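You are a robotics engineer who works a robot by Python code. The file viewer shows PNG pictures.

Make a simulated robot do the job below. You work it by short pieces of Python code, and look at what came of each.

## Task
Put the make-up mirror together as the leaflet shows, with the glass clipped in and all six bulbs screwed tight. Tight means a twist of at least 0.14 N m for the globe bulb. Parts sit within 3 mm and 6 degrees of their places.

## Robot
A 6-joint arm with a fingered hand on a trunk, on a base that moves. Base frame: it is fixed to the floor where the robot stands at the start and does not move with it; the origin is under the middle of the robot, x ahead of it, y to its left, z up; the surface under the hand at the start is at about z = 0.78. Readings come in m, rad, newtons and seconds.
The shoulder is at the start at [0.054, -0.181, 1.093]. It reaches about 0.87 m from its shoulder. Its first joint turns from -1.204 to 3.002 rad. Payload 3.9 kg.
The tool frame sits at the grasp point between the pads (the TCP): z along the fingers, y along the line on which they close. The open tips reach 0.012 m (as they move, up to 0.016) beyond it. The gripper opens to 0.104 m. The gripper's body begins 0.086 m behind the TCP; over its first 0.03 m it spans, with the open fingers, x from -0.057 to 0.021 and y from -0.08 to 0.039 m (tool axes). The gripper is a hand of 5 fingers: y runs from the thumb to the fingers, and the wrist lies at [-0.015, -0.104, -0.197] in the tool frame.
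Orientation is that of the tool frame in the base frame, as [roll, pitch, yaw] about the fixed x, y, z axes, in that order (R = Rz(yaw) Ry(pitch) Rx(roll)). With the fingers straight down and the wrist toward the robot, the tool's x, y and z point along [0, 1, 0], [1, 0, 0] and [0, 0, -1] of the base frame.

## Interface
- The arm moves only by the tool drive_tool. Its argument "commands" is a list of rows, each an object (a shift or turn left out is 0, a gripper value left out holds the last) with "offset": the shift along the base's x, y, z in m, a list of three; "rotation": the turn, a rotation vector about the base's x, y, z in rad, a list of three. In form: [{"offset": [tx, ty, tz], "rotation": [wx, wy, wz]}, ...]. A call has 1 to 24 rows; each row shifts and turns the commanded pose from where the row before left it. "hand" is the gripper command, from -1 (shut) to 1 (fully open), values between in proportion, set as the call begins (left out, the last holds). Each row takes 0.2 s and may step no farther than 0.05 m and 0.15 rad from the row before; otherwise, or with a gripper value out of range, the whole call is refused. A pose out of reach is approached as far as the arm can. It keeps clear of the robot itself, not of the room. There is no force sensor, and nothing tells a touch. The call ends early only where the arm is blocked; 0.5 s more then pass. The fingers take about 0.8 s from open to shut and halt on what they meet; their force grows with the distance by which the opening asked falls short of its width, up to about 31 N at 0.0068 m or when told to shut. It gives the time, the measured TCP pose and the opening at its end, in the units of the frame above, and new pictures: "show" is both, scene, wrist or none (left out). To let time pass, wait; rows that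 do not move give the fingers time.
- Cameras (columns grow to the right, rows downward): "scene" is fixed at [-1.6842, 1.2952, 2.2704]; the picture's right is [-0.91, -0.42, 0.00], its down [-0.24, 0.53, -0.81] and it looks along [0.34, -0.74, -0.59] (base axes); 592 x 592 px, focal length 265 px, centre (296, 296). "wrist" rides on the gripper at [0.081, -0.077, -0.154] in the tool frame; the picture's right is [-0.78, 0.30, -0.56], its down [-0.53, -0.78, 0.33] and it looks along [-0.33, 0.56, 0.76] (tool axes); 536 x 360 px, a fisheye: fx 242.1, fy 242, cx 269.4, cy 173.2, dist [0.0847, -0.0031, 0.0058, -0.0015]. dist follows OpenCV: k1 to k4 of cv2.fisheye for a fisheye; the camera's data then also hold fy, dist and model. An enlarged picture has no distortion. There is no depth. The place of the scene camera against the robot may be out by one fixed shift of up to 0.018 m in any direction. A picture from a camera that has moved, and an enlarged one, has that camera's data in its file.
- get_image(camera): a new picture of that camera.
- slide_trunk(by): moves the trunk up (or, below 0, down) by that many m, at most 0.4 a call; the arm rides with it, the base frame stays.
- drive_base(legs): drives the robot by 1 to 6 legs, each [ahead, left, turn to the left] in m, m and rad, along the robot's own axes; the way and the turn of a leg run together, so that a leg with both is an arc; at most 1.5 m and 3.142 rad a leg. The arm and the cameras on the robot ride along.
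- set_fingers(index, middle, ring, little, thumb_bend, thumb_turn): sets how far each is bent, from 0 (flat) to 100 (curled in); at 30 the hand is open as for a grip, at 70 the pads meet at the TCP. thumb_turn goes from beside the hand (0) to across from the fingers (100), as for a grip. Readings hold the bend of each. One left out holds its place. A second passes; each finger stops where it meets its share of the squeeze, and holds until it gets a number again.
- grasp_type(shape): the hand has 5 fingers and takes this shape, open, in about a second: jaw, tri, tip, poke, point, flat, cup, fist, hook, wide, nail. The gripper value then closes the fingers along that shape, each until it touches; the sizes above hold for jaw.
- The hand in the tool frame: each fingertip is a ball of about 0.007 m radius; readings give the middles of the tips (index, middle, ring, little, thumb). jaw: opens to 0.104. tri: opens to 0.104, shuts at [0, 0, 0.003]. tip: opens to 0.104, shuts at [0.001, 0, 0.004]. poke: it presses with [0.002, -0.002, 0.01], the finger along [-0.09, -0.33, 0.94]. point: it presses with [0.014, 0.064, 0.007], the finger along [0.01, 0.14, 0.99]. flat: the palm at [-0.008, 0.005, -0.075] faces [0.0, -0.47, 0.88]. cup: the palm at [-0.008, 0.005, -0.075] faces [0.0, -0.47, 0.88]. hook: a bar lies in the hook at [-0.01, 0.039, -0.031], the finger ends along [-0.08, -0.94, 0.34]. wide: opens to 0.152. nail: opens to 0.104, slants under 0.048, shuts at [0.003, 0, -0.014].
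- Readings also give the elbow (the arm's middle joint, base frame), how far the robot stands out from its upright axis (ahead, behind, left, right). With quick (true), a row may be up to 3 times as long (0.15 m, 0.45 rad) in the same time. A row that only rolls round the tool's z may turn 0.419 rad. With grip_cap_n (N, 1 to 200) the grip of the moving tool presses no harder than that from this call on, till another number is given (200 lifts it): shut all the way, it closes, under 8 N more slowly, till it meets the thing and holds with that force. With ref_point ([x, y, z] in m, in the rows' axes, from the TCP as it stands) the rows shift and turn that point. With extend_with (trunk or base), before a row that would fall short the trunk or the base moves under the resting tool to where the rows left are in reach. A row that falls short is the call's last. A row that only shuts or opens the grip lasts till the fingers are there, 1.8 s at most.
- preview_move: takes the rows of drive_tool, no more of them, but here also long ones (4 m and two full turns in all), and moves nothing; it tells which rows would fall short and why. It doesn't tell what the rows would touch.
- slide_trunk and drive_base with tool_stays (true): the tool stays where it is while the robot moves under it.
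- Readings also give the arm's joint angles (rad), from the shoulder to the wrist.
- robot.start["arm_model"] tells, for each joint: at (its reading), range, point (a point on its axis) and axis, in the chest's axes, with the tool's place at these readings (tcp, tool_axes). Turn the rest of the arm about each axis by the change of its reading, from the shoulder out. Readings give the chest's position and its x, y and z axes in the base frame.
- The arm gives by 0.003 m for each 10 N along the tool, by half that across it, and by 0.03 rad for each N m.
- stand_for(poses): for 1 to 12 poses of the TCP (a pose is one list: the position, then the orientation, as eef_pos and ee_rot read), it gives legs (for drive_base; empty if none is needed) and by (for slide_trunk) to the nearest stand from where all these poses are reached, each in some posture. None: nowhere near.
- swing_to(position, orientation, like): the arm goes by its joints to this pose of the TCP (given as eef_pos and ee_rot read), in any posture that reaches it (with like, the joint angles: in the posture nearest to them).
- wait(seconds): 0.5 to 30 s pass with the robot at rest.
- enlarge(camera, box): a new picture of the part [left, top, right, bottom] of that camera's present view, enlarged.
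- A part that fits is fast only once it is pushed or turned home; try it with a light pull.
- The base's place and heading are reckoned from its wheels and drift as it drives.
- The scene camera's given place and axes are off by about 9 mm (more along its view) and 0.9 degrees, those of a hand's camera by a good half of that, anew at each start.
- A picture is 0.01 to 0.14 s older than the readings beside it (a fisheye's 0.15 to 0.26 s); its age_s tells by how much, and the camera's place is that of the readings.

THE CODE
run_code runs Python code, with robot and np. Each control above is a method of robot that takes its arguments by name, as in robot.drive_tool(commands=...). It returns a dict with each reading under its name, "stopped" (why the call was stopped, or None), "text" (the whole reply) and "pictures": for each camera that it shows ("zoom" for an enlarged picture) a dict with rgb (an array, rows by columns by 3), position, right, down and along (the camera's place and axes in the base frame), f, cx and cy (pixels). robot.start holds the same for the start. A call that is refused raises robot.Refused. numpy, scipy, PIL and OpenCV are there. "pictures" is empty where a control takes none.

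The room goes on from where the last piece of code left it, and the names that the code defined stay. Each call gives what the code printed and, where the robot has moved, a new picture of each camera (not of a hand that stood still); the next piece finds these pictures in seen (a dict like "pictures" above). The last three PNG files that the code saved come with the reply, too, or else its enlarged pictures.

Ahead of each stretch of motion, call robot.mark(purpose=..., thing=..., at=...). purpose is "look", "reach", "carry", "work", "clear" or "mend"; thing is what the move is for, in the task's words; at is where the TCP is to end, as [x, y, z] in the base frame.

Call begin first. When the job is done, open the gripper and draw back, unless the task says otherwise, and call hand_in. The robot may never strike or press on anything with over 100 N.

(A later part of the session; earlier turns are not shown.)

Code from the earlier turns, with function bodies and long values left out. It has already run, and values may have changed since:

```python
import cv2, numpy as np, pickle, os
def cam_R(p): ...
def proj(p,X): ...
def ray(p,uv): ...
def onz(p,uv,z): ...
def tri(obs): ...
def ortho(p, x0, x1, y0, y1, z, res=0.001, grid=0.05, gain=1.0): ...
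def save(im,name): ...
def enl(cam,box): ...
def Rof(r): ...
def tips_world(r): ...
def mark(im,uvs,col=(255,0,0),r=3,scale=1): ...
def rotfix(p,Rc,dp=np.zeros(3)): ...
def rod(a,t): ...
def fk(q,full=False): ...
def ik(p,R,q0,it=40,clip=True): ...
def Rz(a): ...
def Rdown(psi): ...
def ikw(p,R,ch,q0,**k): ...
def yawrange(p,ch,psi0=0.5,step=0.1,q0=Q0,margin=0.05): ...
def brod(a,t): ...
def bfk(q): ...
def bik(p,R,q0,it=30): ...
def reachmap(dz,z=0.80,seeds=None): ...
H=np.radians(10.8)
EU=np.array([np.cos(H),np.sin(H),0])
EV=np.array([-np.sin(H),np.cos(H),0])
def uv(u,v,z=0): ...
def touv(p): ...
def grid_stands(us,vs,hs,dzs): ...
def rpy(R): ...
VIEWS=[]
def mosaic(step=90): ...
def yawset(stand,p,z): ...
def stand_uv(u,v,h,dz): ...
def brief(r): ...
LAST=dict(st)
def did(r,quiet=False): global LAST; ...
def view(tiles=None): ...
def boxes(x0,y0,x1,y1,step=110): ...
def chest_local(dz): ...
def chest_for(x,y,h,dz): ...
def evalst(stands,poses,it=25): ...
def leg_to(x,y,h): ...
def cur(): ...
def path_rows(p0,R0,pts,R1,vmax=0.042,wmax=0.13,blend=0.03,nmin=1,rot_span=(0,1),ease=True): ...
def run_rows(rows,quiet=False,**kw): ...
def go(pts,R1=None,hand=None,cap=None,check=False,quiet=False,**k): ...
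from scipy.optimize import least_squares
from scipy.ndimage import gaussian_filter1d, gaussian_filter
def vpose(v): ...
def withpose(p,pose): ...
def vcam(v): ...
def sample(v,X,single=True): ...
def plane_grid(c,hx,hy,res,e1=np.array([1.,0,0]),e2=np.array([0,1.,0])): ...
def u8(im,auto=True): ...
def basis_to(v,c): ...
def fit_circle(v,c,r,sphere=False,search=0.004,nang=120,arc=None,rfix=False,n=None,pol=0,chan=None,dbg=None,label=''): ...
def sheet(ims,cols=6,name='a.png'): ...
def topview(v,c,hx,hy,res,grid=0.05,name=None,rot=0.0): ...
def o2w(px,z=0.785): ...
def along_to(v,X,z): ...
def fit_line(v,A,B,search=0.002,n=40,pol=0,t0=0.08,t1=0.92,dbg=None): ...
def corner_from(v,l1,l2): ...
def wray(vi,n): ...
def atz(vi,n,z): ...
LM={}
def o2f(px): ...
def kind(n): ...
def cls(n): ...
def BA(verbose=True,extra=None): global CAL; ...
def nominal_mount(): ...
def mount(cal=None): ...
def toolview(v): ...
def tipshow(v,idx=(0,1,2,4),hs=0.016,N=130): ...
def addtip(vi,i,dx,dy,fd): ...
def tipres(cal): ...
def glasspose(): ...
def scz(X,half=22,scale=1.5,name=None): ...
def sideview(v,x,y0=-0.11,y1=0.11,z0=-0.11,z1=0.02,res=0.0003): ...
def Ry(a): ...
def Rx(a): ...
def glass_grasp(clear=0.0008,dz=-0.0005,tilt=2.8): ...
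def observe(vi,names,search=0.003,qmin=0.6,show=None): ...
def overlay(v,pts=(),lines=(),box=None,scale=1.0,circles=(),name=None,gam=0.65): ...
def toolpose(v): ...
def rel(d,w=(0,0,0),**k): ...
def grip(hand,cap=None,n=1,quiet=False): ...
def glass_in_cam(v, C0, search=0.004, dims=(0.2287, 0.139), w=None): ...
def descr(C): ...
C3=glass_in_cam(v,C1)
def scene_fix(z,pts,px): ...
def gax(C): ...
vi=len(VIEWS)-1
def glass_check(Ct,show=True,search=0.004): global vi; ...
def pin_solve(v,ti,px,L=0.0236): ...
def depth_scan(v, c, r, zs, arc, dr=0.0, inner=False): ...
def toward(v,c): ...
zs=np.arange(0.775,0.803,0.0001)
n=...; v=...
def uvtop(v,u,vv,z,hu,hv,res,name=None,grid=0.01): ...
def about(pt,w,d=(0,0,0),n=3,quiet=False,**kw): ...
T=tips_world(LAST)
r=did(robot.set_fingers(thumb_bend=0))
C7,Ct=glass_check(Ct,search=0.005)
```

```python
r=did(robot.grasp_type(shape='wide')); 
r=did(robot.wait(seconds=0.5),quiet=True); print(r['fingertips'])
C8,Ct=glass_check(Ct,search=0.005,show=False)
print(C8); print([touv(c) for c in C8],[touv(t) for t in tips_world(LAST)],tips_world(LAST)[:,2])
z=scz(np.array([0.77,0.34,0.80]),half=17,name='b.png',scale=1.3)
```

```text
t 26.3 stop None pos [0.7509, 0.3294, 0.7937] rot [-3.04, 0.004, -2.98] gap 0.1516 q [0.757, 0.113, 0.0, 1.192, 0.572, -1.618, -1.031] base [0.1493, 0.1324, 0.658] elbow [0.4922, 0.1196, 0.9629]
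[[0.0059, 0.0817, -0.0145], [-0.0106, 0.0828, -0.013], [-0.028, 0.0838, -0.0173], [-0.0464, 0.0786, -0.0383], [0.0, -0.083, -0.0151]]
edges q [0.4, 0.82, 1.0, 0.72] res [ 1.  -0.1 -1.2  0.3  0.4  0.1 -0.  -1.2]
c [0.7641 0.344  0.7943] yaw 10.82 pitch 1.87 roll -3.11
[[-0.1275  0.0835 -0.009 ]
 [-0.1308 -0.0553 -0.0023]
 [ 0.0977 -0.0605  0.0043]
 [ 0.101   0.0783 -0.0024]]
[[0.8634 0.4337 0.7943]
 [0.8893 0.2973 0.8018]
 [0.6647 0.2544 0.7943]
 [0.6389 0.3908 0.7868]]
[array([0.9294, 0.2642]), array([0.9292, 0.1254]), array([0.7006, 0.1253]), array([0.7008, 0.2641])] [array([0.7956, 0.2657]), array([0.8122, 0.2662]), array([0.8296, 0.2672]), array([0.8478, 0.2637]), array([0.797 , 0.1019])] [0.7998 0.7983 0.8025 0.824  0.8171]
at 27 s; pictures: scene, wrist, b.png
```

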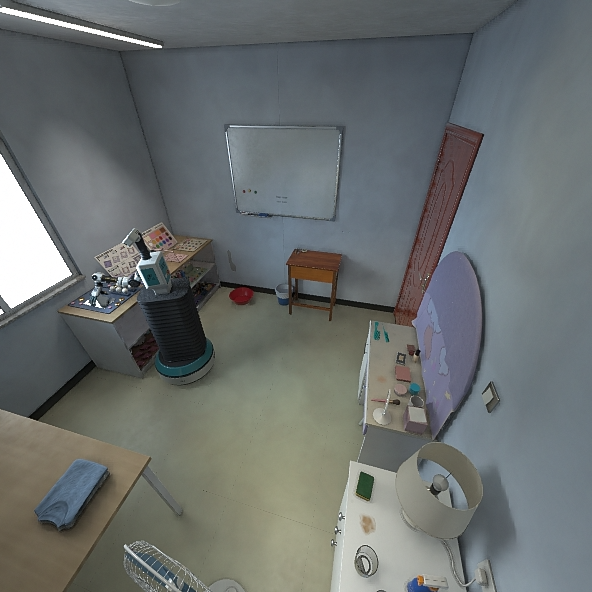

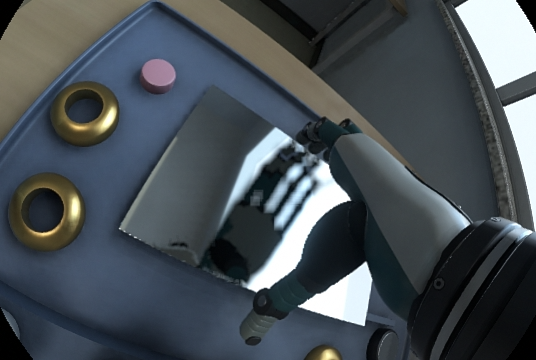

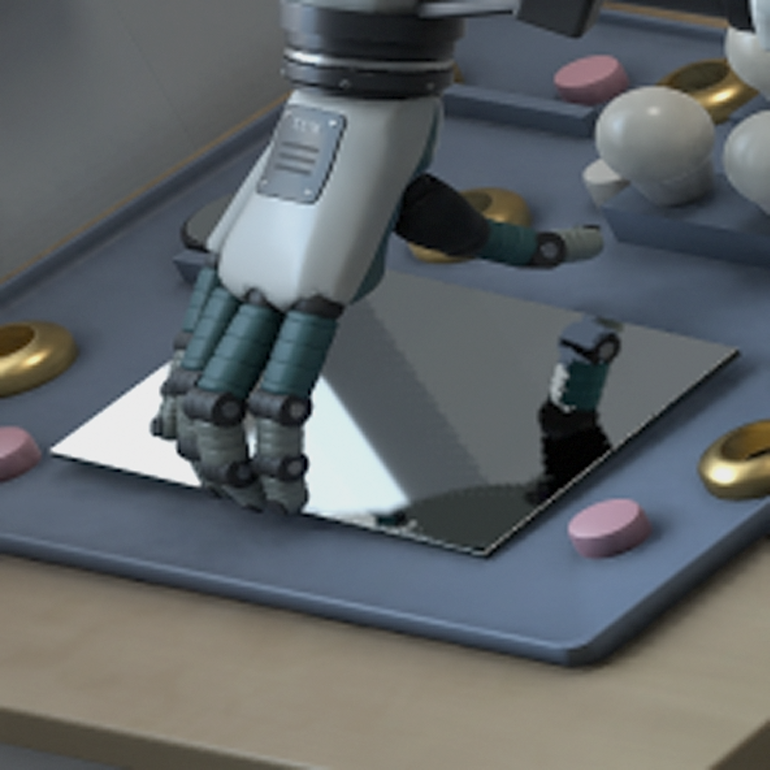

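```python
p0,R0=cur(); tgt=uv(0.812,0.1945,0.7945)
go([p0+[0,0,0.003]+0.004*EV,tgt],Rdown(H+np.pi/2),vmax=0.005,blend=0.003,nmin=4)
C9,Ct=glass_check((C3+0.005*EV-cur()[0])@cur()[1],search=0.004,show=False)
print(C9); print([touv(c) for c in C9],[touv(t) for t in tips_world(LAST)],tips_world(LAST)[:,2])
```

```text
t 28.3 stop None pos [0.7597, 0.3428, 0.7957] rot [-3.138, 0.0, -2.951] gap 0.1516 q [0.801, 0.141, 0.0, 1.101, 0.691, -1.559, -1.091] base [0.1493, 0.1324, 0.658] elbow [0.5053, 0.1174, 0.9759]
  n 6 err mm [-1.4716 -0.4085  1.2   ] rot err [-0.0035 -0.0007  0.0021]
edges q [0.62, 0.82, 1.0, 0.84] res [ 0.5 -0.2 -0.7  0.4  0.5 -0.3 -0.  -0.4]
c [0.7644 0.3436 0.7947] yaw 10.93 pitch 3.66 roll 0.09
[[-0.1178  0.0689 -0.0075]
 [-0.1179 -0.0701 -0.007 ]
 [ 0.1103 -0.0703  0.0076]
 [ 0.1105  0.0687  0.007 ]]
[[0.8633 0.4335 0.8021]
 [0.8896 0.297  0.8018]
 [0.6656 0.2537 0.7873]
 [0.6392 0.3902 0.7875]]
[array([0.9292, 0.264 ]), array([0.9295, 0.125 ]), array([0.7013, 0.1245]), array([0.701 , 0.2635])] [array([0.8044, 0.2761]), array([0.8209, 0.2772]), array([0.8383, 0.2783]), array([0.8567, 0.2732]), array([0.8107, 0.1114])] [0.8099 0.8084 0.8127 0.8337 0.8111]
at 28 s; pictures: scene, wrist, 215_zoom.png, 216_zoom.png, 217_zoom.png
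```

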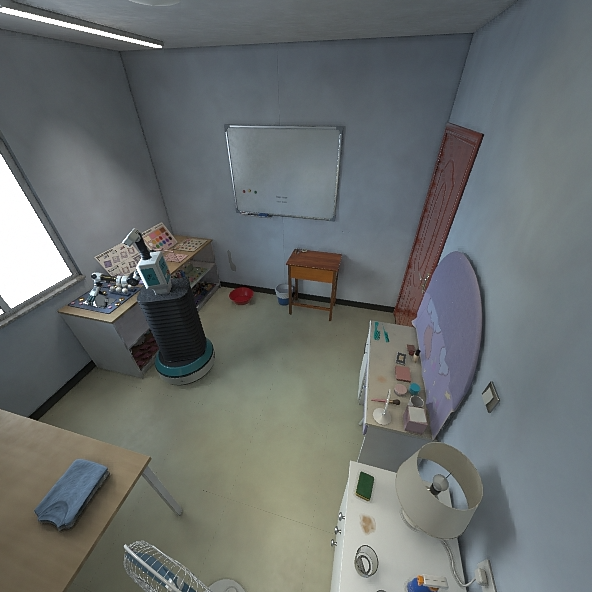

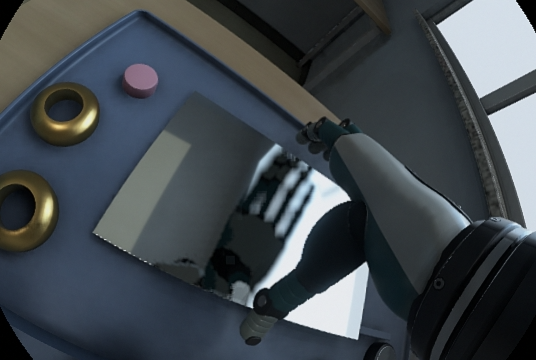

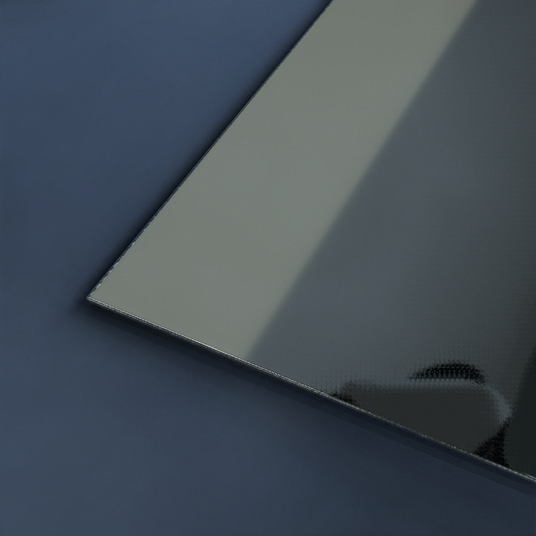

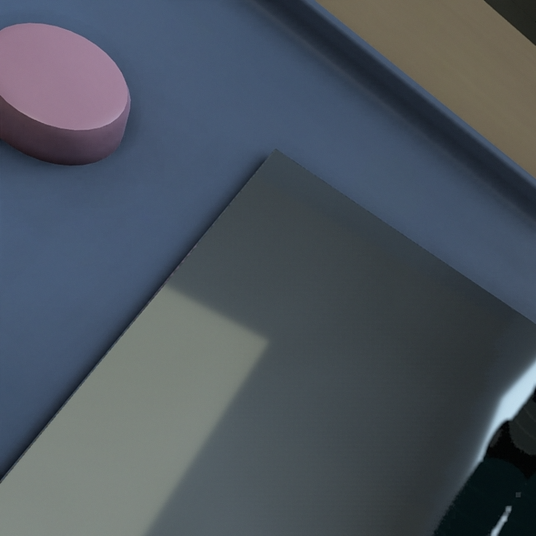

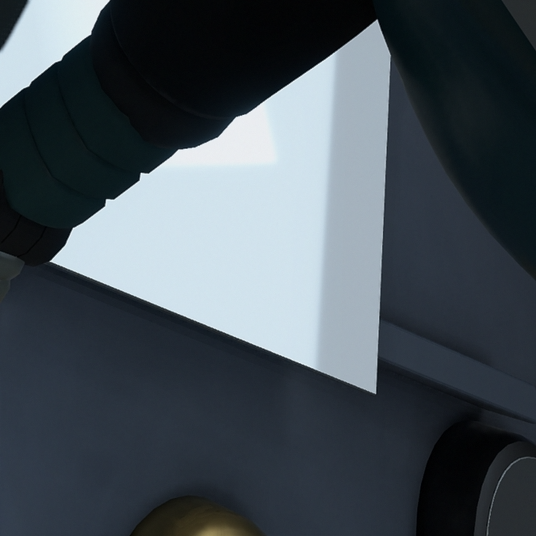

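```python
def nopic(): save(np.zeros((8,8,3),np.uint8),'a.png')
p_,R_=toolpose(VIEWS[vi]); d=uv(0.812,0.1943,0.7825)-p_; d[2]=0.7825-(p_[2]+cur()[0][2])/2; print(d)
robot.mark(purpose='reach',thing='glass',at=list(cur()[0]+d))
rel(d,vmax=0.005)
r=grip(0.62,cap=10,n=4)
robot.mark(purpose='work',thing='glass',at=list(uv(0.812,0.30,0.789)))
T=tips_world(LAST); print(T)
about(T[4],0.108*EU,d=[0,0,-0.0005],n=5); print(LAST['fingertips'],tips_world(LAST)[:,2])
p_,R_=cur(); 
Cg=C9.copy(); Cg[[0,3],2]+=0.013
C10,Ct=glass_check((Cg-p_)@R_,search=0.005)
print(C10)
z=scz(np.array([0.77,0.36,0.80]),half=17,name='b.png',scale=1.3)
```

```text
[ 0.0006 -0.0006 -0.0127]
t 29.5 stop None pos [0.7616, 0.3424, 0.7819] rot [-3.14, 0.0, -2.951] gap 0.1516 q [0.798, 0.141, 0.0, 1.065, 0.691, -1.527, -1.117] base [0.1493, 0.1324, 0.658] elbow [0.504, 0.1172, 0.977]
  n 4 err mm [ 1.322   0.1668 -1.1004] rot err 
t 31.2 stop None pos [0.7616, 0.3416, 0.786] rot [-3.136, 0.001, -2.949] gap 0.1346 q [0.806, 0.141, 0.0, 1.056, 0.689, -1.529, -1.119] base [0.1493, 0.1324, 0.658] elbow [0.5045, 0.1201, 0.9771]
  tips [[0.0065, 0.0779, -0.0096], [-0.0114, 0.0779, -0.0085], [-0.0266, 0.0781, -0.0111], [-0.0428, 0.0661, -0.0259], [0.0022, -0.0735, -0.0064]] [17.0, 19.0, 17.0, 17.0, 0.0, 100.0]
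[[0.7403 0.4169 0.7952]
 [0.7579 0.4203 0.7941]
 [0.7727 0.4234 0.7967]
 [0.7909 0.4148 0.8116]
 [0.7735 0.2691 0.7928]]
t 32.7 stop None pos [0.76, 0.3418, 0.7911] rot [3.048, -0.004, -2.954] gap 0.1356 q [0.773, 0.187, 0.0, 1.108, 0.822, -1.511, -1.119] base [0.1493, 0.1324, 0.658] elbow [0.5058, 0.0997, 0.972]
[[0.0062, 0.0759, -0.0083], [-0.0106, 0.0747, -0.0056], [-0.0275, 0.0749, -0.0107], [-0.0428, 0.0661, -0.0259], [-0.0001, -0.0763, -0.0078]] [0.8065 0.8036 0.8086 0.8229 0.7917]
edges q [0.4, 0.82, 1.0, 0.7] res [ 0.5 -0.2 -0.7  0.5  0.6 -0.5 -0.  -0.4]
c [0.7638 0.3426 0.8003] yaw 10.62 pitch 3.56 roll 5.31
[[-0.1164  0.0692 -0.0168]
 [-0.1165 -0.0698 -0.0168]
 [ 0.1117 -0.07   -0.0023]
 [ 0.1118  0.069  -0.0023]]
[[0.8629 0.4316 0.8139]
 [0.8892 0.2957 0.801 ]
 [0.6648 0.2536 0.7868]
 [0.6385 0.3895 0.7997]]
at 33 s; pictures: scene, wrist, a.png, b.png
```

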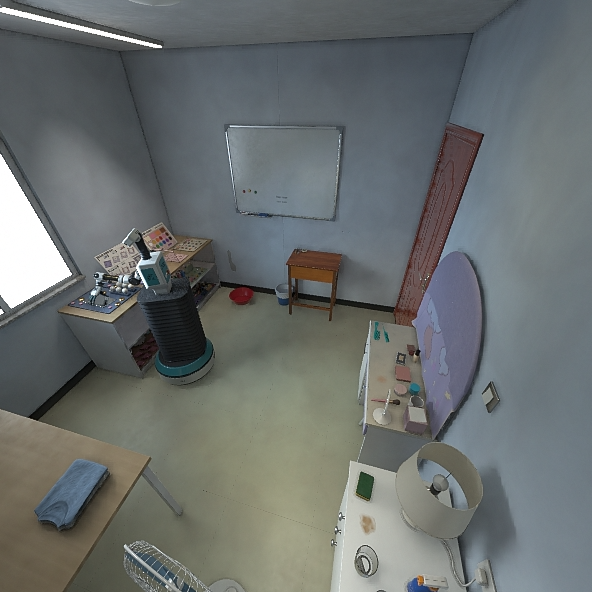

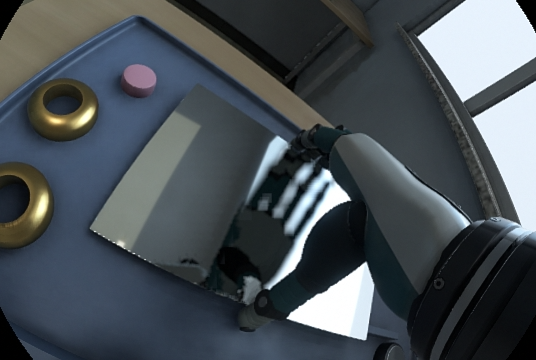

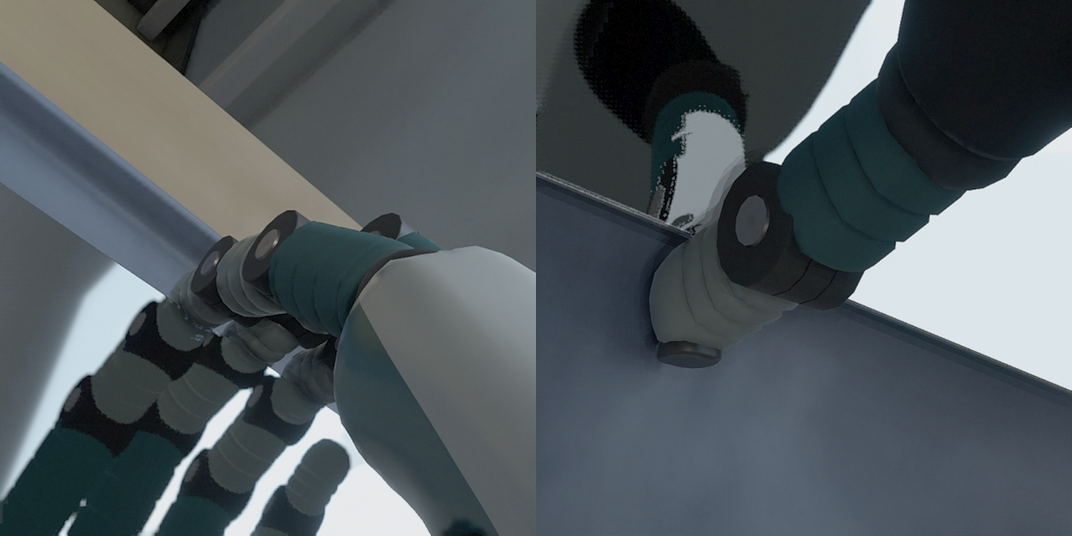

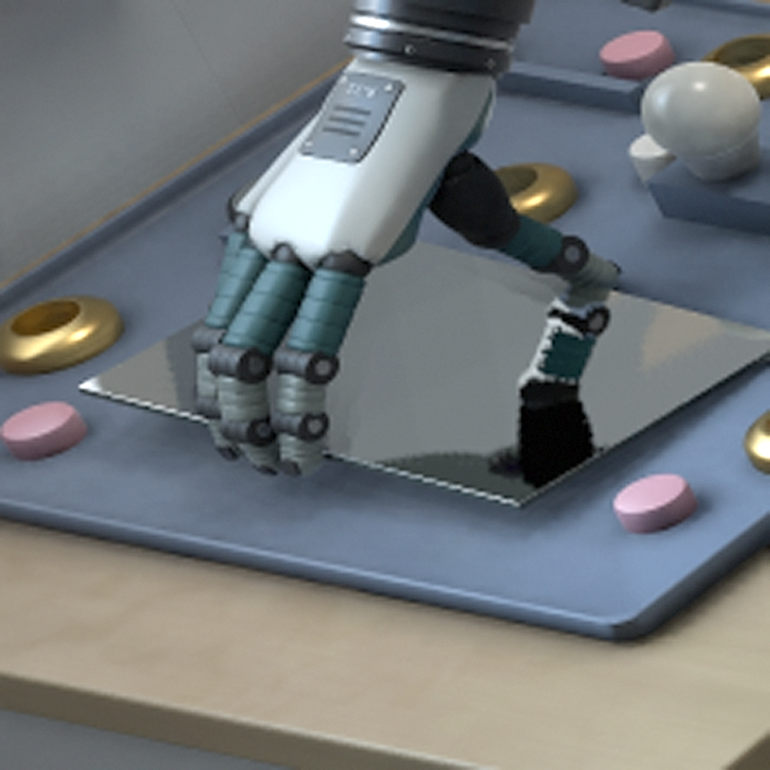

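```python
pin_solve(VIEWS[-1],1,(752-536,220))
pin_solve(VIEWS[9],1,(843-536,194)); print(VIEWS[9]['r']['time'])
p0,R0=cur()
rows=path_rows(p0,R0,[p0+0.108*EV],R0,vmax=0.02); print(robot.preview_move(commands=rows)['text'])
uvtop(VIEWS[2],0.80,0.33,0.7795,0.2,0.1,0.0006,grid=0.02,name='a.png')
```

```text
pin [ 0.007  -0.0663 -0.028 ] tip [-0.0001 -0.0763 -0.0078] slant 26.9
pin [ 0.0077 -0.0632 -0.0274] tip [-0.0006 -0.0774 -0.0105] slant 39.4
15.2
every row is in reach
fingertips at the last pose, as now bent (base frame): [[0.72, 0.521, 0.806], [0.737, 0.523, 0.804], [0.753, 0.526, 0.808], [0.77, 0.518, 0.823], [0.755, 0.372, 0.789]]
at 33 s; pictures: scene, wrist, a.png
```

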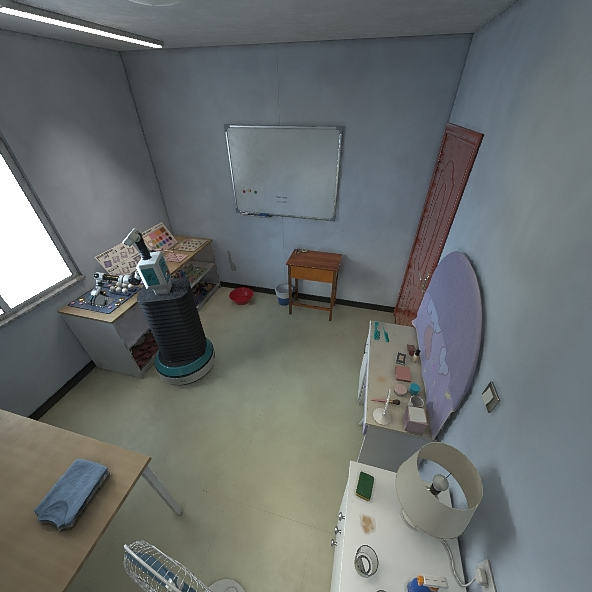

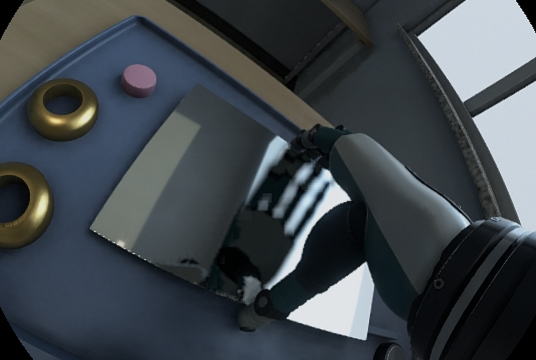

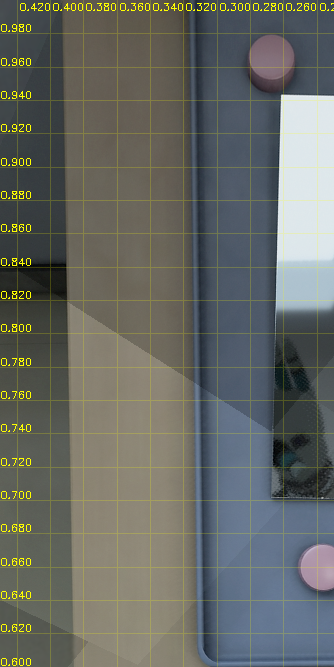

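```python
robot.mark(purpose='carry',thing='glass',at=[0.773,-0.147,0.795])
T=tips_world(LAST)
r=did(robot.drive_tool(commands=[dict(offset=[0,0,0],rotation=[0,0,0])]*2,grip_cap_n=15)); print(r['fingertips'],r['bend'])
C11,Ct=glass_check(Ct,search=0.003)
```

```text
t 33.5 stop None pos [0.762, 0.3421, 0.7919] rot [3.05, -0.003, -2.951] gap 0.1346 q [0.775, 0.187, 0.0, 1.107, 0.82, -1.515, -1.119] base [0.1493, 0.1324, 0.658] elbow [0.5058, 0.0997, 0.972]
[[0.0059, 0.076, -0.0093], [-0.0112, 0.076, -0.0068], [-0.0271, 0.076, -0.0106], [-0.0428, 0.0661, -0.0259], [0.0001, -0.0758, -0.008]] [19.0, 21.0, 19.0, 17.0, 0.0, 100.0]
edges q [0.44, 0.82, 1.0, 0.62] res [ 0.6 -0.2 -0.9  0.5  0.7 -0.4 -0.  -0.5]
c [0.7642 0.3429 0.8018] yaw 10.47 pitch 3.56 roll 5.77
[[-0.1168  0.0697 -0.0173]
 [-0.1165 -0.0693 -0.0162]
 [ 0.1117 -0.0687 -0.0018]
 [ 0.1114  0.0703 -0.0029]]
at 34 s; pictures: scene, wrist, a.png
```

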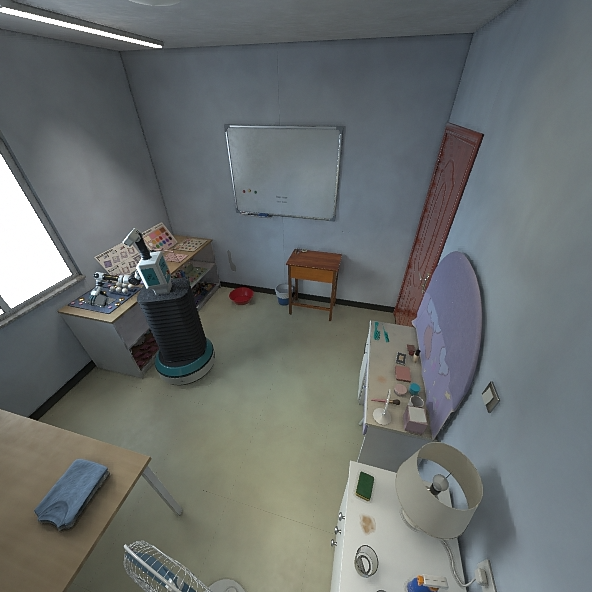

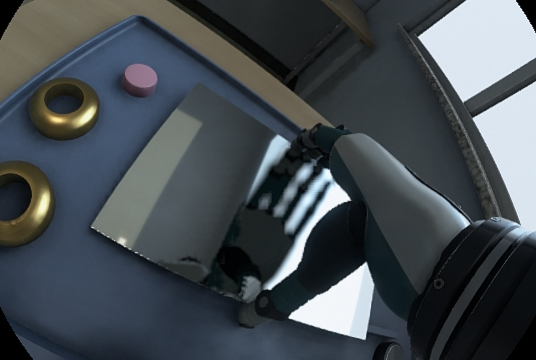

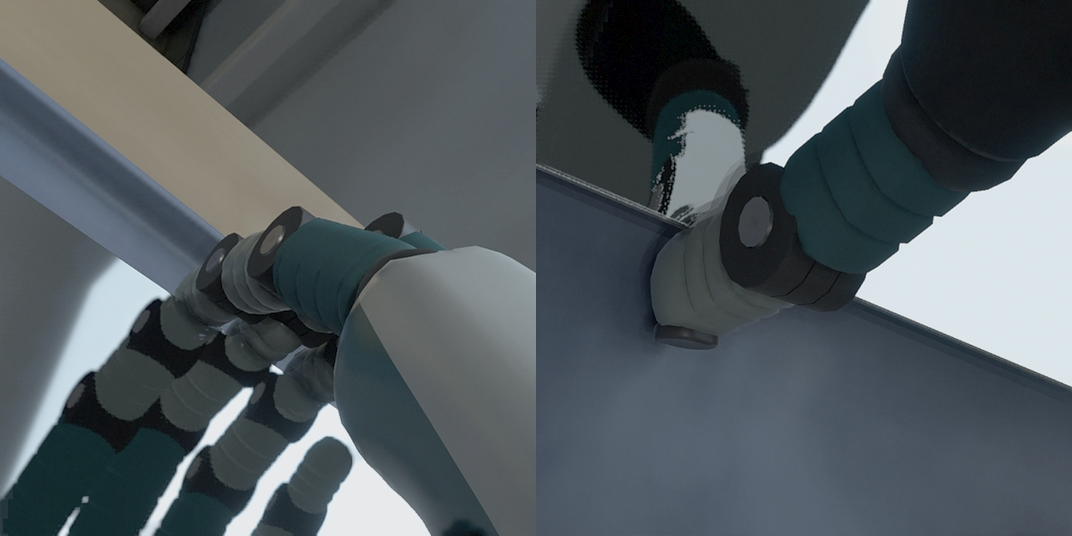

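```python
pin_solve(VIEWS[-1],1,(754-536,222))
T=tips_world(LAST)
about(T[1],-0.098*EU,d=[0,0,0.003],n=5); print(LAST['fingertips'],tips_world(LAST)[:,2])
C12,Ct=glass_check(Ct,search=0.005); print(C12)
z=scz(np.array([0.77,0.34,0.81]),half=17,name='b.png',scale=1.3)
```

```text
pin [ 0.0069 -0.0665 -0.0286] tip [ 0.0001 -0.0758 -0.008 ] slant 24.9
t 35.0 stop None pos [0.7606, 0.3428, 0.8025] rot [-3.14, -0.003, -2.949] gap 0.1208 q [0.808, 0.147, 0.0, 1.11, 0.698, -1.574, -1.084] base [0.1493, 0.1325, 0.658] elbow [0.5058, 0.1189, 0.979]
[[0.0063, 0.0629, -0.002], [-0.011, 0.064, -0.0003], [-0.0272, 0.0699, -0.0069], [-0.0436, 0.0584, -0.0197], [0.0008, -0.0603, -0.0001]] [0.8044 0.8027 0.8092 0.822  0.8027]
edges q [0.26, 0.28, 0.44, 0.3] res [ 0.4 -1.2 -3.1  3.9  5.2 -5.7  0.4  0.7]
c [0.7629 0.3454 0.8087] yaw 12.59 pitch 2.89 roll 0.37
[[-0.116   0.0735 -0.0125]
 [-0.1196 -0.0655 -0.0113]
 [ 0.1087 -0.0714  0.0007]
 [ 0.1123  0.0676 -0.0006]]
[[0.8592 0.4381 0.8149]
 [0.8895 0.3025 0.814 ]
 [0.6666 0.2527 0.8024]
 [0.6363 0.3883 0.8033]]
at 35 s; pictures: scene, wrist, a.png, b.png
```

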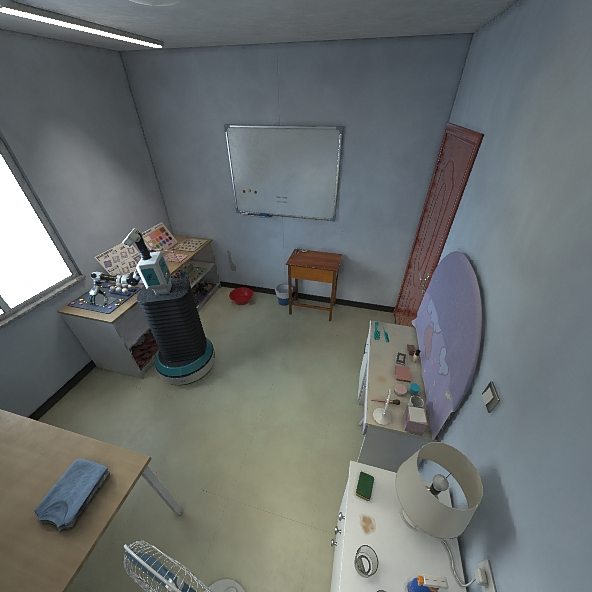

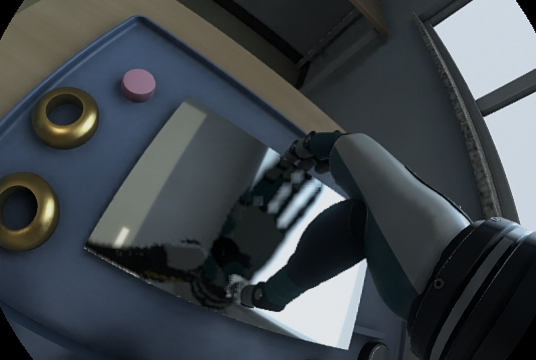

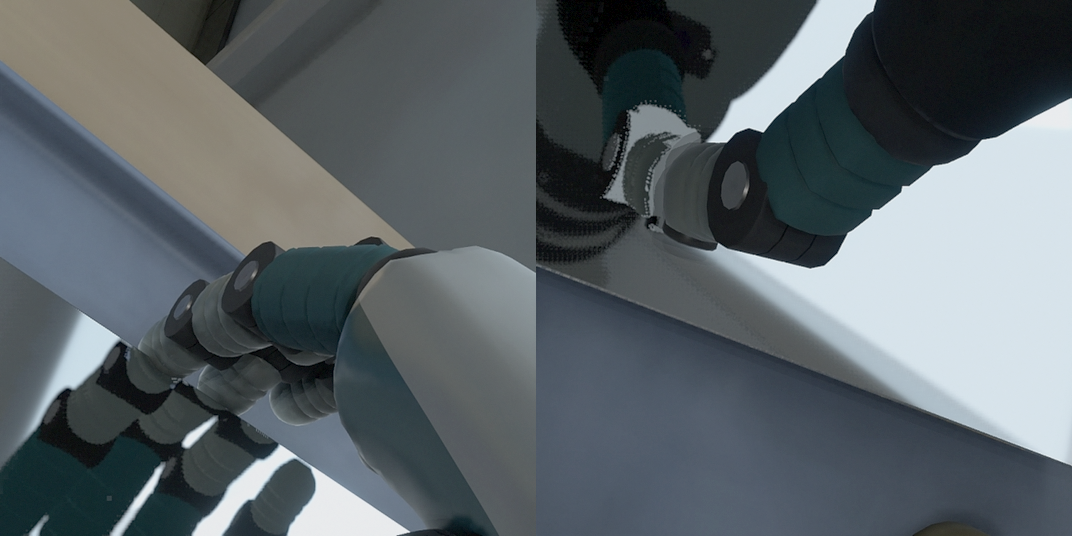

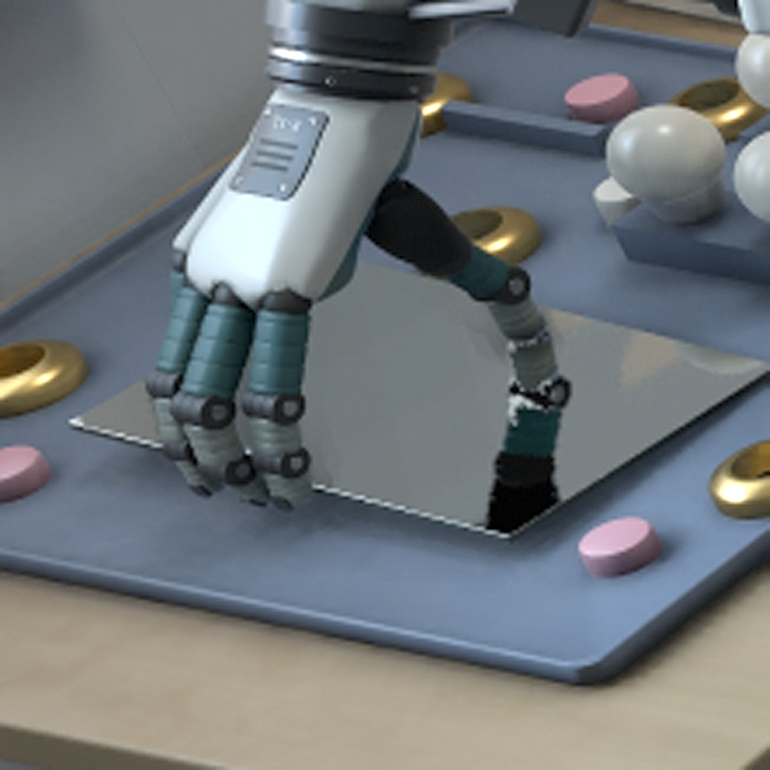

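```python
v=VIEWS[-1]; c=vcam(v)
g=C11.copy(); g[[1,2]]=[onz(c,np.array([349.,349.5]),0.800),onz(c,np.array([83.5,248.]),0.787)]; g[3]=onz(c,np.array([187.,97.]),0.799); g[0]=g[1]+g[3]-g[2]
print(g)
C12=glass_in_cam(v,g,search=0.003); descr(C12); print(C12,[touv(x) for x in C12]); p_,R_=toolpose(v); Ct=(C12-p_)@R_; print(Ct)
print([touv(t) for t in tips_world(LAST)],tips_world(LAST)[:,2])
overlay(v,lines=[list(C12)+[C12[0]]],box=[60,40,380,360],scale=1.5,name='a.png');
```

```text
[[0.8674 0.4204 0.812 ]
 [0.8933 0.2879 0.8   ]
 [0.6654 0.2431 0.787 ]
 [0.6395 0.3756 0.799 ]]
edges q [0.7, 0.66, 1.0, 0.82] res [-0.2 -0.1  0.   0.2  0.3 -0.5  0.   0.3]
c [0.7643 0.3327 0.8002] yaw 10.99 pitch 3.18 roll 4.03
[[0.8629 0.4225 0.8115]
 [0.8898 0.2865 0.8017]
 [0.6657 0.243  0.789 ]
 [0.6387 0.379  0.7988]] [array([0.9267, 0.2534]), array([0.9278, 0.1147]), array([0.6994, 0.1139]), array([0.6984, 0.2526])]
[[-0.1166  0.0575 -0.009 ]
 [-0.1169 -0.0812  0.0011]
 [ 0.1115 -0.0807  0.0141]
 [ 0.1118  0.0579  0.004 ]]
[array([0.8048, 0.2571]), array([0.8221, 0.2583]), array([0.8383, 0.2642]), array([0.8548, 0.2528]), array([0.8108, 0.1339])] [0.8044 0.8027 0.8092 0.822  0.8027]
at 35 s; pictures: a.png
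```

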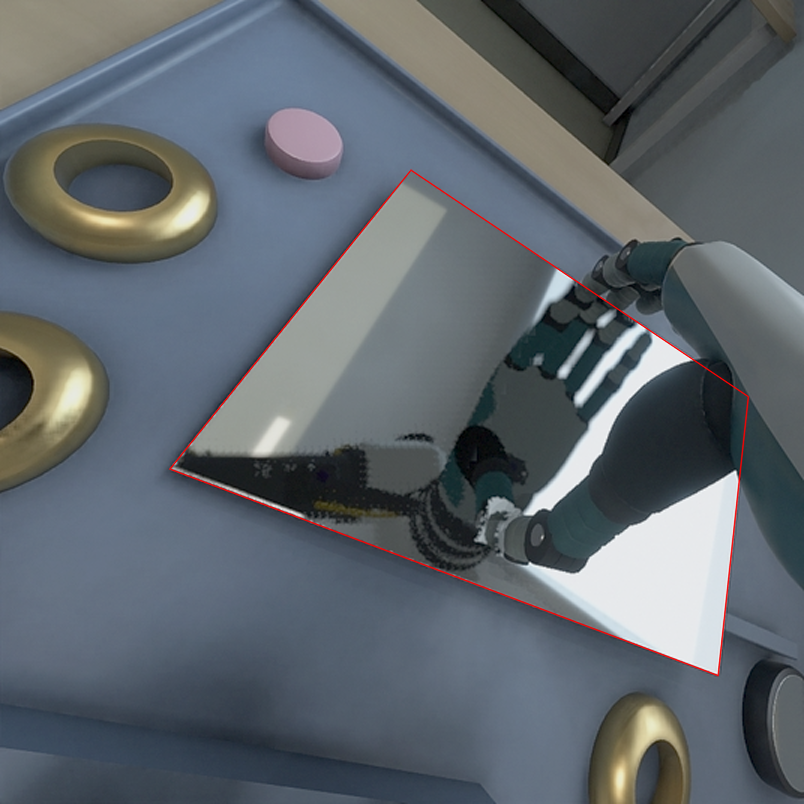

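```python
robot.mark(purpose='mend',thing='glass',at=list(uv(0.810,0.1835,0.7825)))
T=tips_world(LAST); about(T[4],-0.055*EU,d=[0,0,-0.001],n=3)
r=grip(1.0,cap=30,n=2)
v=view([[85,150,205,290],[130,60,270,200],[280,260,380,360],[220,250,330,360]]); vi=len(VIEWS)-1
g=C12.copy(); g[:,2]=[0.802,0.802,0.7874,0.7874]
C13=glass_in_cam(v,g,search=0.003); descr(C13); print([touv(x) for x in C13],C13[:,2]); print([touv(t) for t in tips_world(LAST)],tips_world(LAST)[:,2]); nopic()
```

```text
t 36.1 stop None pos [0.7615, 0.3403, 0.795] rot [-3.1, -0.001, -2.952] gap 0.125 q [0.817, 0.129, 0.0, 1.084, 0.646, -1.574, -1.089] base [0.1493, 0.1324, 0.658] elbow [0.4996, 0.1249, 0.9773]
t 37.0 stop None pos [0.7615, 0.3406, 0.795] rot [-3.101, -0.002, -2.948] gap 0.1506 q [0.817, 0.129, 0.0, 1.084, 0.646, -1.574, -1.089] base [0.1493, 0.1324, 0.658] elbow [0.4996, 0.1249, 0.9773]
  tips [[0.0065, 0.0833, -0.0144], [-0.0109, 0.0834, -0.0134], [-0.0266, 0.084, -0.0176], [-0.0458, 0.078, -0.0374], [0.0001, -0.0837, -0.015]] [14.0, 16.0, 13.0, 0.0, 0.0, 100.0]
edges q [0.74, 0.7, 1.0, 0.6] res [-0.8  0.1  0.9 -0.2 -0.5  0.1  0.2  0.7]
c [0.7652 0.3301 0.795 ] yaw 11.12 pitch 3.96 roll 0.07
[array([0.9271, 0.251 ]), array([0.9279, 0.112 ]), array([0.6998, 0.1107]), array([0.699 , 0.2497])] [0.8029 0.8028 0.787  0.7871]
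[array([0.8049, 0.2757]), array([0.8223, 0.2758]), array([0.838 , 0.2767]), array([0.8573, 0.2716]), array([0.8122, 0.1089])] [0.806  0.805  0.8091 0.8291 0.8134]
at 37 s; pictures: scene, wrist, a.png
```

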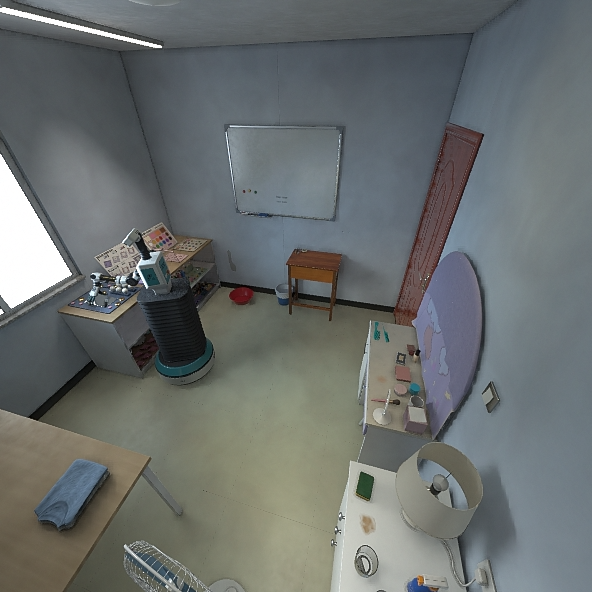

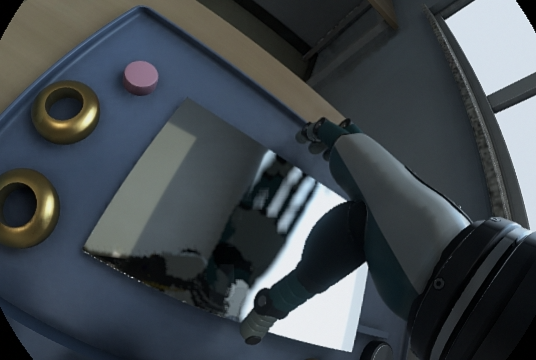

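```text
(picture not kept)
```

```python
p0,R0=cur(); tgt=uv(0.811,0.181,0.7838)
robot.mark(purpose='reach',thing='glass',at=list(tgt))
go([tgt+[0,0,0.009],tgt],Rdown(H+np.pi/2+0.004),vmax=0.006,blend=0.004,rot_span=(0,0.6))
r=grip(0.66,cap=8.5,n=4)
robot.mark(purpose='work',thing='glass',at=list(uv(0.811,0.30,0.789)))
T=tips_world(LAST); print(T[:,2])
about(T[4],0.115*EU,d=0.006*EV+[0,0,-0.0005],n=4); print(LAST['fingertips'],tips_world(LAST)[:,2])
rel(0.044*EV+[0,0,-0.002],vmax=0.009); print(LAST['fingertips'],tips_world(LAST)[:,2])
p_,R_=cur(); g=C13+0.049*EV; g[:,2]=[0.807,0.79,0.788,0.805]
C14,Ct=glass_check((g-p_)@R_,search=0.006); print([touv(x) for x in C14],C14[:,2])
z=scz(uv(0.81,0.25,0.80),half=17,name='b.png',scale=1.3)
```

```text
t 38.4 stop None pos [0.7616, 0.3298, 0.7843] rot [-3.137, -0.005, -2.949] gap 0.1506 q [0.782, 0.166, 0.0, 1.098, 0.714, -1.552, -1.11] base [0.1493, 0.1324, 0.658] elbow [0.505, 0.1094, 0.9745]
  n 5 err mm [-1.1189  0.0398  0.5   ] rot err [-0.0055  0.004   0.0001]
t 39.7 stop None pos [0.7613, 0.3306, 0.786] rot [-3.134, -0.005, -2.952] gap 0.1408 q [0.784, 0.164, 0.0, 1.098, 0.712, -1.553, -1.108] base [0.1493, 0.1324, 0.658] elbow [0.505, 0.1094, 0.9745]
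  tips [[0.0063, 0.0752, -0.0084], [-0.0108, 0.0757, -0.0076], [-0.027, 0.0754, -0.0103], [-0.0435, 0.0672, -0.0265], [0.0002, -0.0777, -0.01]] [20.0, 20.0, 19.0, 15.0, 0.0, 100.0]
[0.7939 0.793  0.7956 0.8118 0.7966]
t 40.8 stop None pos [0.7615, 0.3357, 0.7933] rot [3.041, 0.001, -2.954] gap 0.138 q [0.754, 0.201, 0.0, 1.141, 0.84, -1.517, -1.112] base [0.1493, 0.1324, 0.658] elbow [0.509, 0.0936, 0.9651]
[[0.0063, 0.0752, -0.0084], [-0.0114, 0.0768, -0.0082], [-0.027, 0.0758, -0.0106], [-0.0435, 0.0672, -0.0265], [0.0003, -0.0765, -0.0087]] [0.8092 0.8092 0.8115 0.8265 0.7943]
t 42.7 stop None pos [0.7521, 0.3797, 0.7931] rot [3.041, 0.002, -2.954] gap 0.1296 q [0.822, 0.113, 0.0, 1.033, 0.759, -1.466, -1.119] base [0.1493, 0.1324, 0.658] elbow [0.5052, 0.1282, 0.9801]
  n 7 err mm [-1.1552  0.7794  1.8   ] rot err 
[[0.0067, 0.0676, -0.0042], [-0.0112, 0.0723, -0.0051], [-0.0287, 0.0731, -0.0077], [-0.0431, 0.0651, -0.024], [-0.0007, -0.0707, -0.006]] [0.8041 0.8055 0.8082 0.8236 0.792 ]
edges q [0.2, 0.74, 0.56, 0.4] res [-0.   0.   0.1 -0.1  0.   0. ]
c [0.7581 0.3834 0.7917] yaw 8.70 pitch 2.30 roll 5.13
[[-0.1222  0.0685 -0.0024]
 [-0.1177 -0.0704 -0.004 ]
 [ 0.1107 -0.063   0.0054]
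 [ 0.1062  0.0759  0.007 ]]
[array([0.933 , 0.2996]), array([0.9284, 0.1612]), array([0.7   , 0.1695]), array([0.7046, 0.3079])] [0.8025 0.79   0.7809 0.7933]
at 43 s; pictures: scene, wrist, a.png, b.png
```

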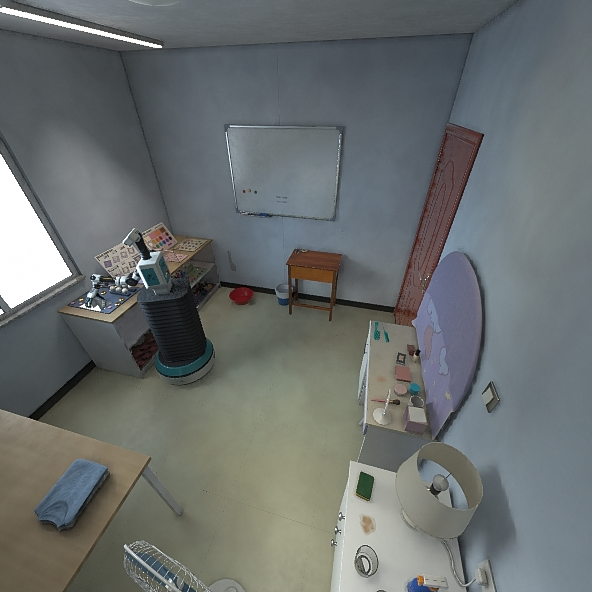

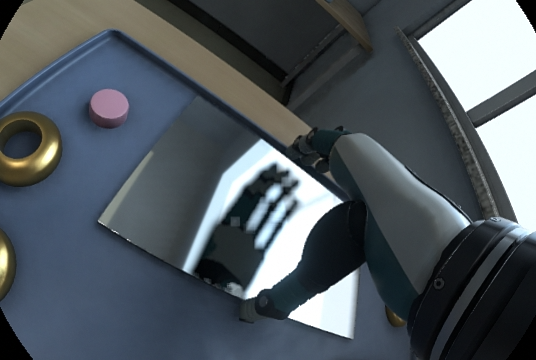

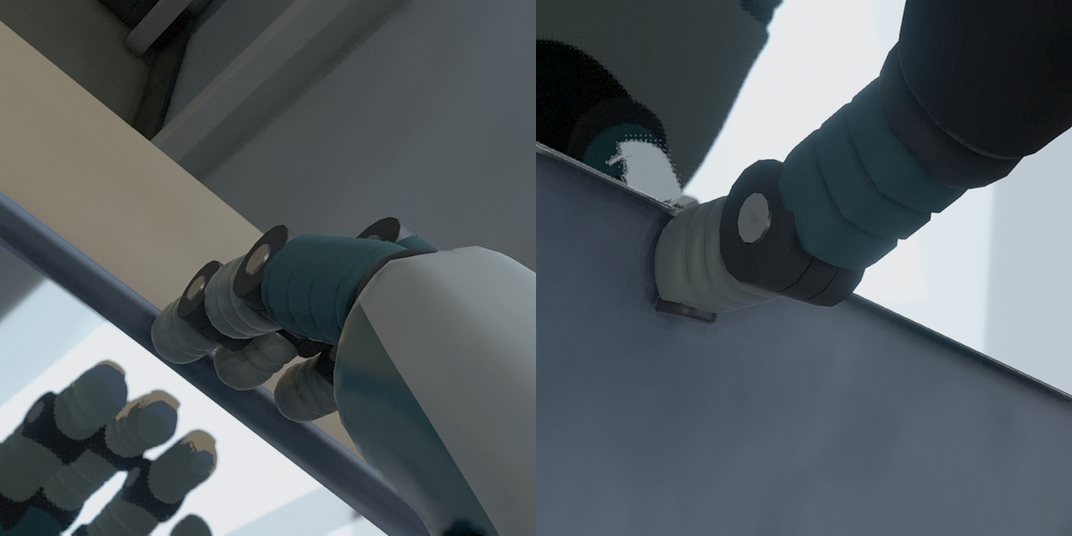

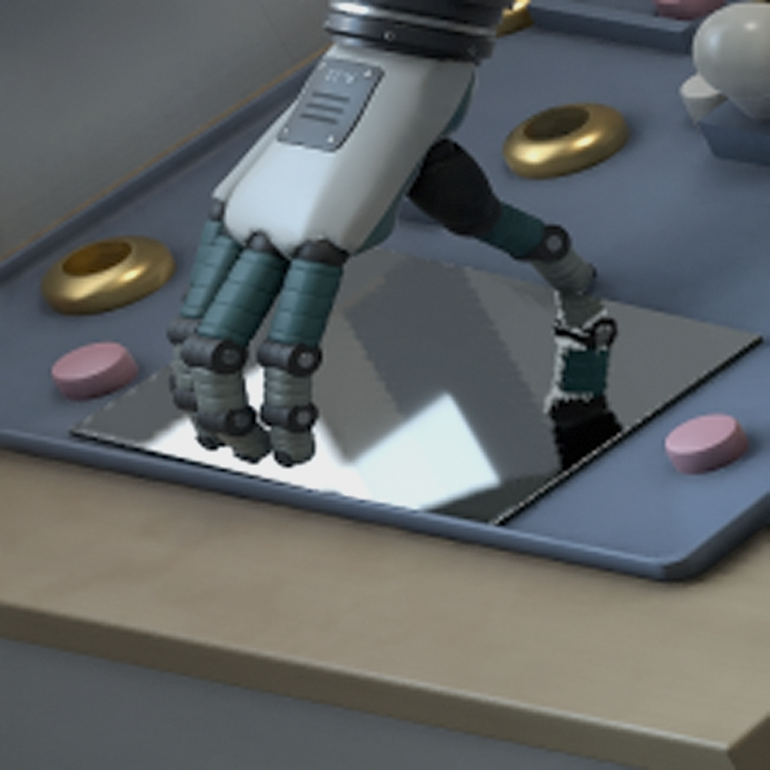

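```python
def flat_fit(v,C0,z,search=0.003,dims=(0.2287,0.139)):
    C=np.array(C0,float); C[:,2]=z
    for sr in(search,0.001):
        Ls=[fit_line(v,C[i],C[(i+1)%4],search=sr,n=50) for i in range(4)]
        c=C.mean(0); a=C[0]+C[1]-C[2]-C[3]; yaw=np.arctan2(a[1],a[0])
        loc=np.array([[1,1,0],[1,-1,0],[-1,-1,0],[-1,1,0]])*np.r_[dims,0]/2; P,Rc=vpose(v)
        def cor(x): return c+x[:3]+loc@Rz(yaw+x[3]).T
        def res(x):
            K=cor(x); o=[]
            for i,l in enumerate(Ls):
                if l and l['q']>0.25: o+=[(K[j]-P)@(Rc@l['n'])/0.0002 for j in(i,(i+1)%4)]
            return np.r_[o,x[:2]/0.01,(c[2]+x[2]-z)/0.001,x[3]/0.05]
        s=least_squares(res,np.zeros(4),x_scale=0.001); C=cor(s.x)
    print('edges q',[l and round(float(l['q']),2) for l in Ls],'res',s.fun[:-4].round(1)); return C
v=VIEWS[-1]; c=vcam(v)
g=np.zeros((4,3)); g[1]=onz(c,np.array([353.5,339.]),0.7873); g[2]=onz(c,np.array([98.,221.]),0.7873); g[3]=onz(c,np.array([197.,96.]),0.7873); g[0]=g[1]+g[3]-g[2]
C15=flat_fit(v,g,0.7873); descr(C15); print([touv(x) for x in C15]); print([touv(t) for t in tips_world(LAST)],tips_world(LAST)[:,2])
im=uvtop(v,0.81,0.25,0.7873,0.16,0.11,0.0005,grid=0.02); save(im,'a.png')
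w=enl('wrist',[228,278,283,333]); save(u8(w['rgb'].astype(float)**0.6*9),'b.png')
```

```text
edges q [0.66, 0.72, 1.0, 0.78] res [ 0.9 -0.8 -0.5  0.6  0.   0.   0.3 -0.3]
c [0.7585 0.3833 0.7878] yaw 9.11 pitch 0.00 roll 0.00
[array([0.9332, 0.3005]), array([0.9291, 0.1615]), array([0.7005, 0.1683]), array([0.7046, 0.3072])]
[array([0.8033, 0.2989]), array([0.8212, 0.3035]), array([0.8387, 0.304 ]), array([0.853 , 0.2944]), array([0.8106, 0.1611])] [0.8041 0.8055 0.8082 0.8236 0.792 ]
at 43 s; pictures: a.png, b.png
```

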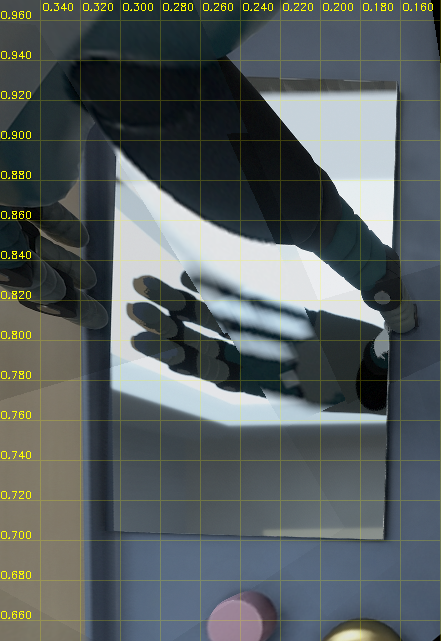

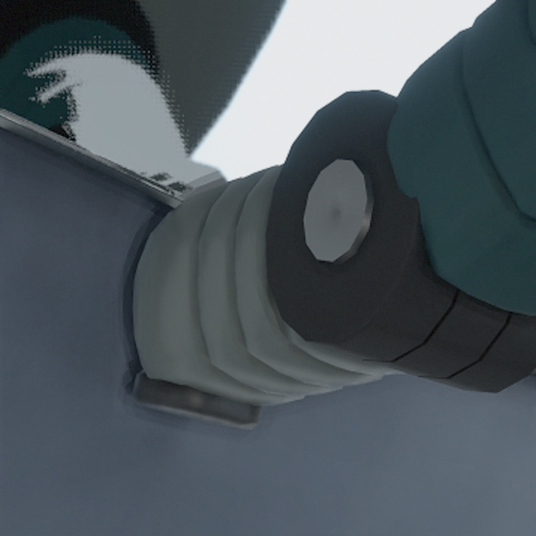

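```python
robot.mark(purpose='mend',thing='glass',at=list(uv(0.815,0.175,0.80)))
p0,R0=cur(); tgt=uv(0.815,0.178,0.822)
go([p0+[0,0,0.018]-0.004*EV,tgt],Rdown(H+np.pi/2-0.02)@Rx(np.radians(-12)),hand=0.9,cap=200,vmax=0.02,blend=0.012)
r=did(robot.grasp_type(shape='nail')); print(r['fingertips'])
def hv(g,full=0.104): return 2*g/full-1
r=grip(hv(0.040),n=4)
v=view([[205,165,325,285],[85,150,205,290],[130,40,270,180]]); vi=len(VIEWS)-1
t=np.array(r['fingertips'])
sheet([sideview(v,t[0,0],y0=-0.06,y1=0.06,z0=-0.06,z1=0.025,res=0.00017),sideview(v,t[0,0]+0.008,y0=-0.06,y1=0.06,z0=-0.06,z1=0.025,res=0.00017)],cols=2)
z=scz(cur()[0]+[0,0,0.01],half=10,name='b.png',scale=1.3)
```

```text
t 44.1 stop None pos [0.7663, 0.3288, 0.8202] rot [2.926, -0.005, -2.968] gap 0.1446 q [0.73, 0.281, 0.0, 1.215, 1.014, -1.508, -1.079] base [0.1493, 0.1324, 0.658] elbow [0.5162, 0.0695, 0.9658]
  n 5 err mm [-0.9102  1.2371 -1.8   ] rot err [0.0052 0.006  0.0051]
t 45.0 stop None pos [0.7666, 0.3283, 0.8202] rot [2.926, -0.005, -2.968] gap 0.0919 q [0.731, 0.281, 0.0, 1.211, 1.014, -1.508, -1.079] base [0.1493, 0.1324, 0.658] elbow [0.5133, 0.0712, 0.9661]
[[-0.0003, 0.0584, 0.0021], [-0.0091, -0.0034, -0.0453], [-0.0265, -0.007, -0.0512], [-0.0372, -0.0082, -0.0548], [0.0009, -0.0599, 0.0011]]
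t 46.9 stop None pos [0.7668, 0.3287, 0.8203] rot [2.923, 0.002, -2.968] gap 0.0398 q [0.726, 0.281, 0.0, 1.218, 1.016, -1.503, -1.082] base [0.1493, 0.1324, 0.658] elbow [0.5123, 0.0669, 0.9632]
  tips [[0.0022, 0.0272, -0.0144], [-0.0091, -0.0039, -0.0471], [-0.0247, -0.0063, -0.0554], [-0.0369, -0.0083, -0.0606], [0.0009, -0.0281, -0.0154]] [65.0, 93.0, 95.0, 96.0, 43.0, 100.0]
at 47 s; pictures: scene, wrist, a.png, b.png
```

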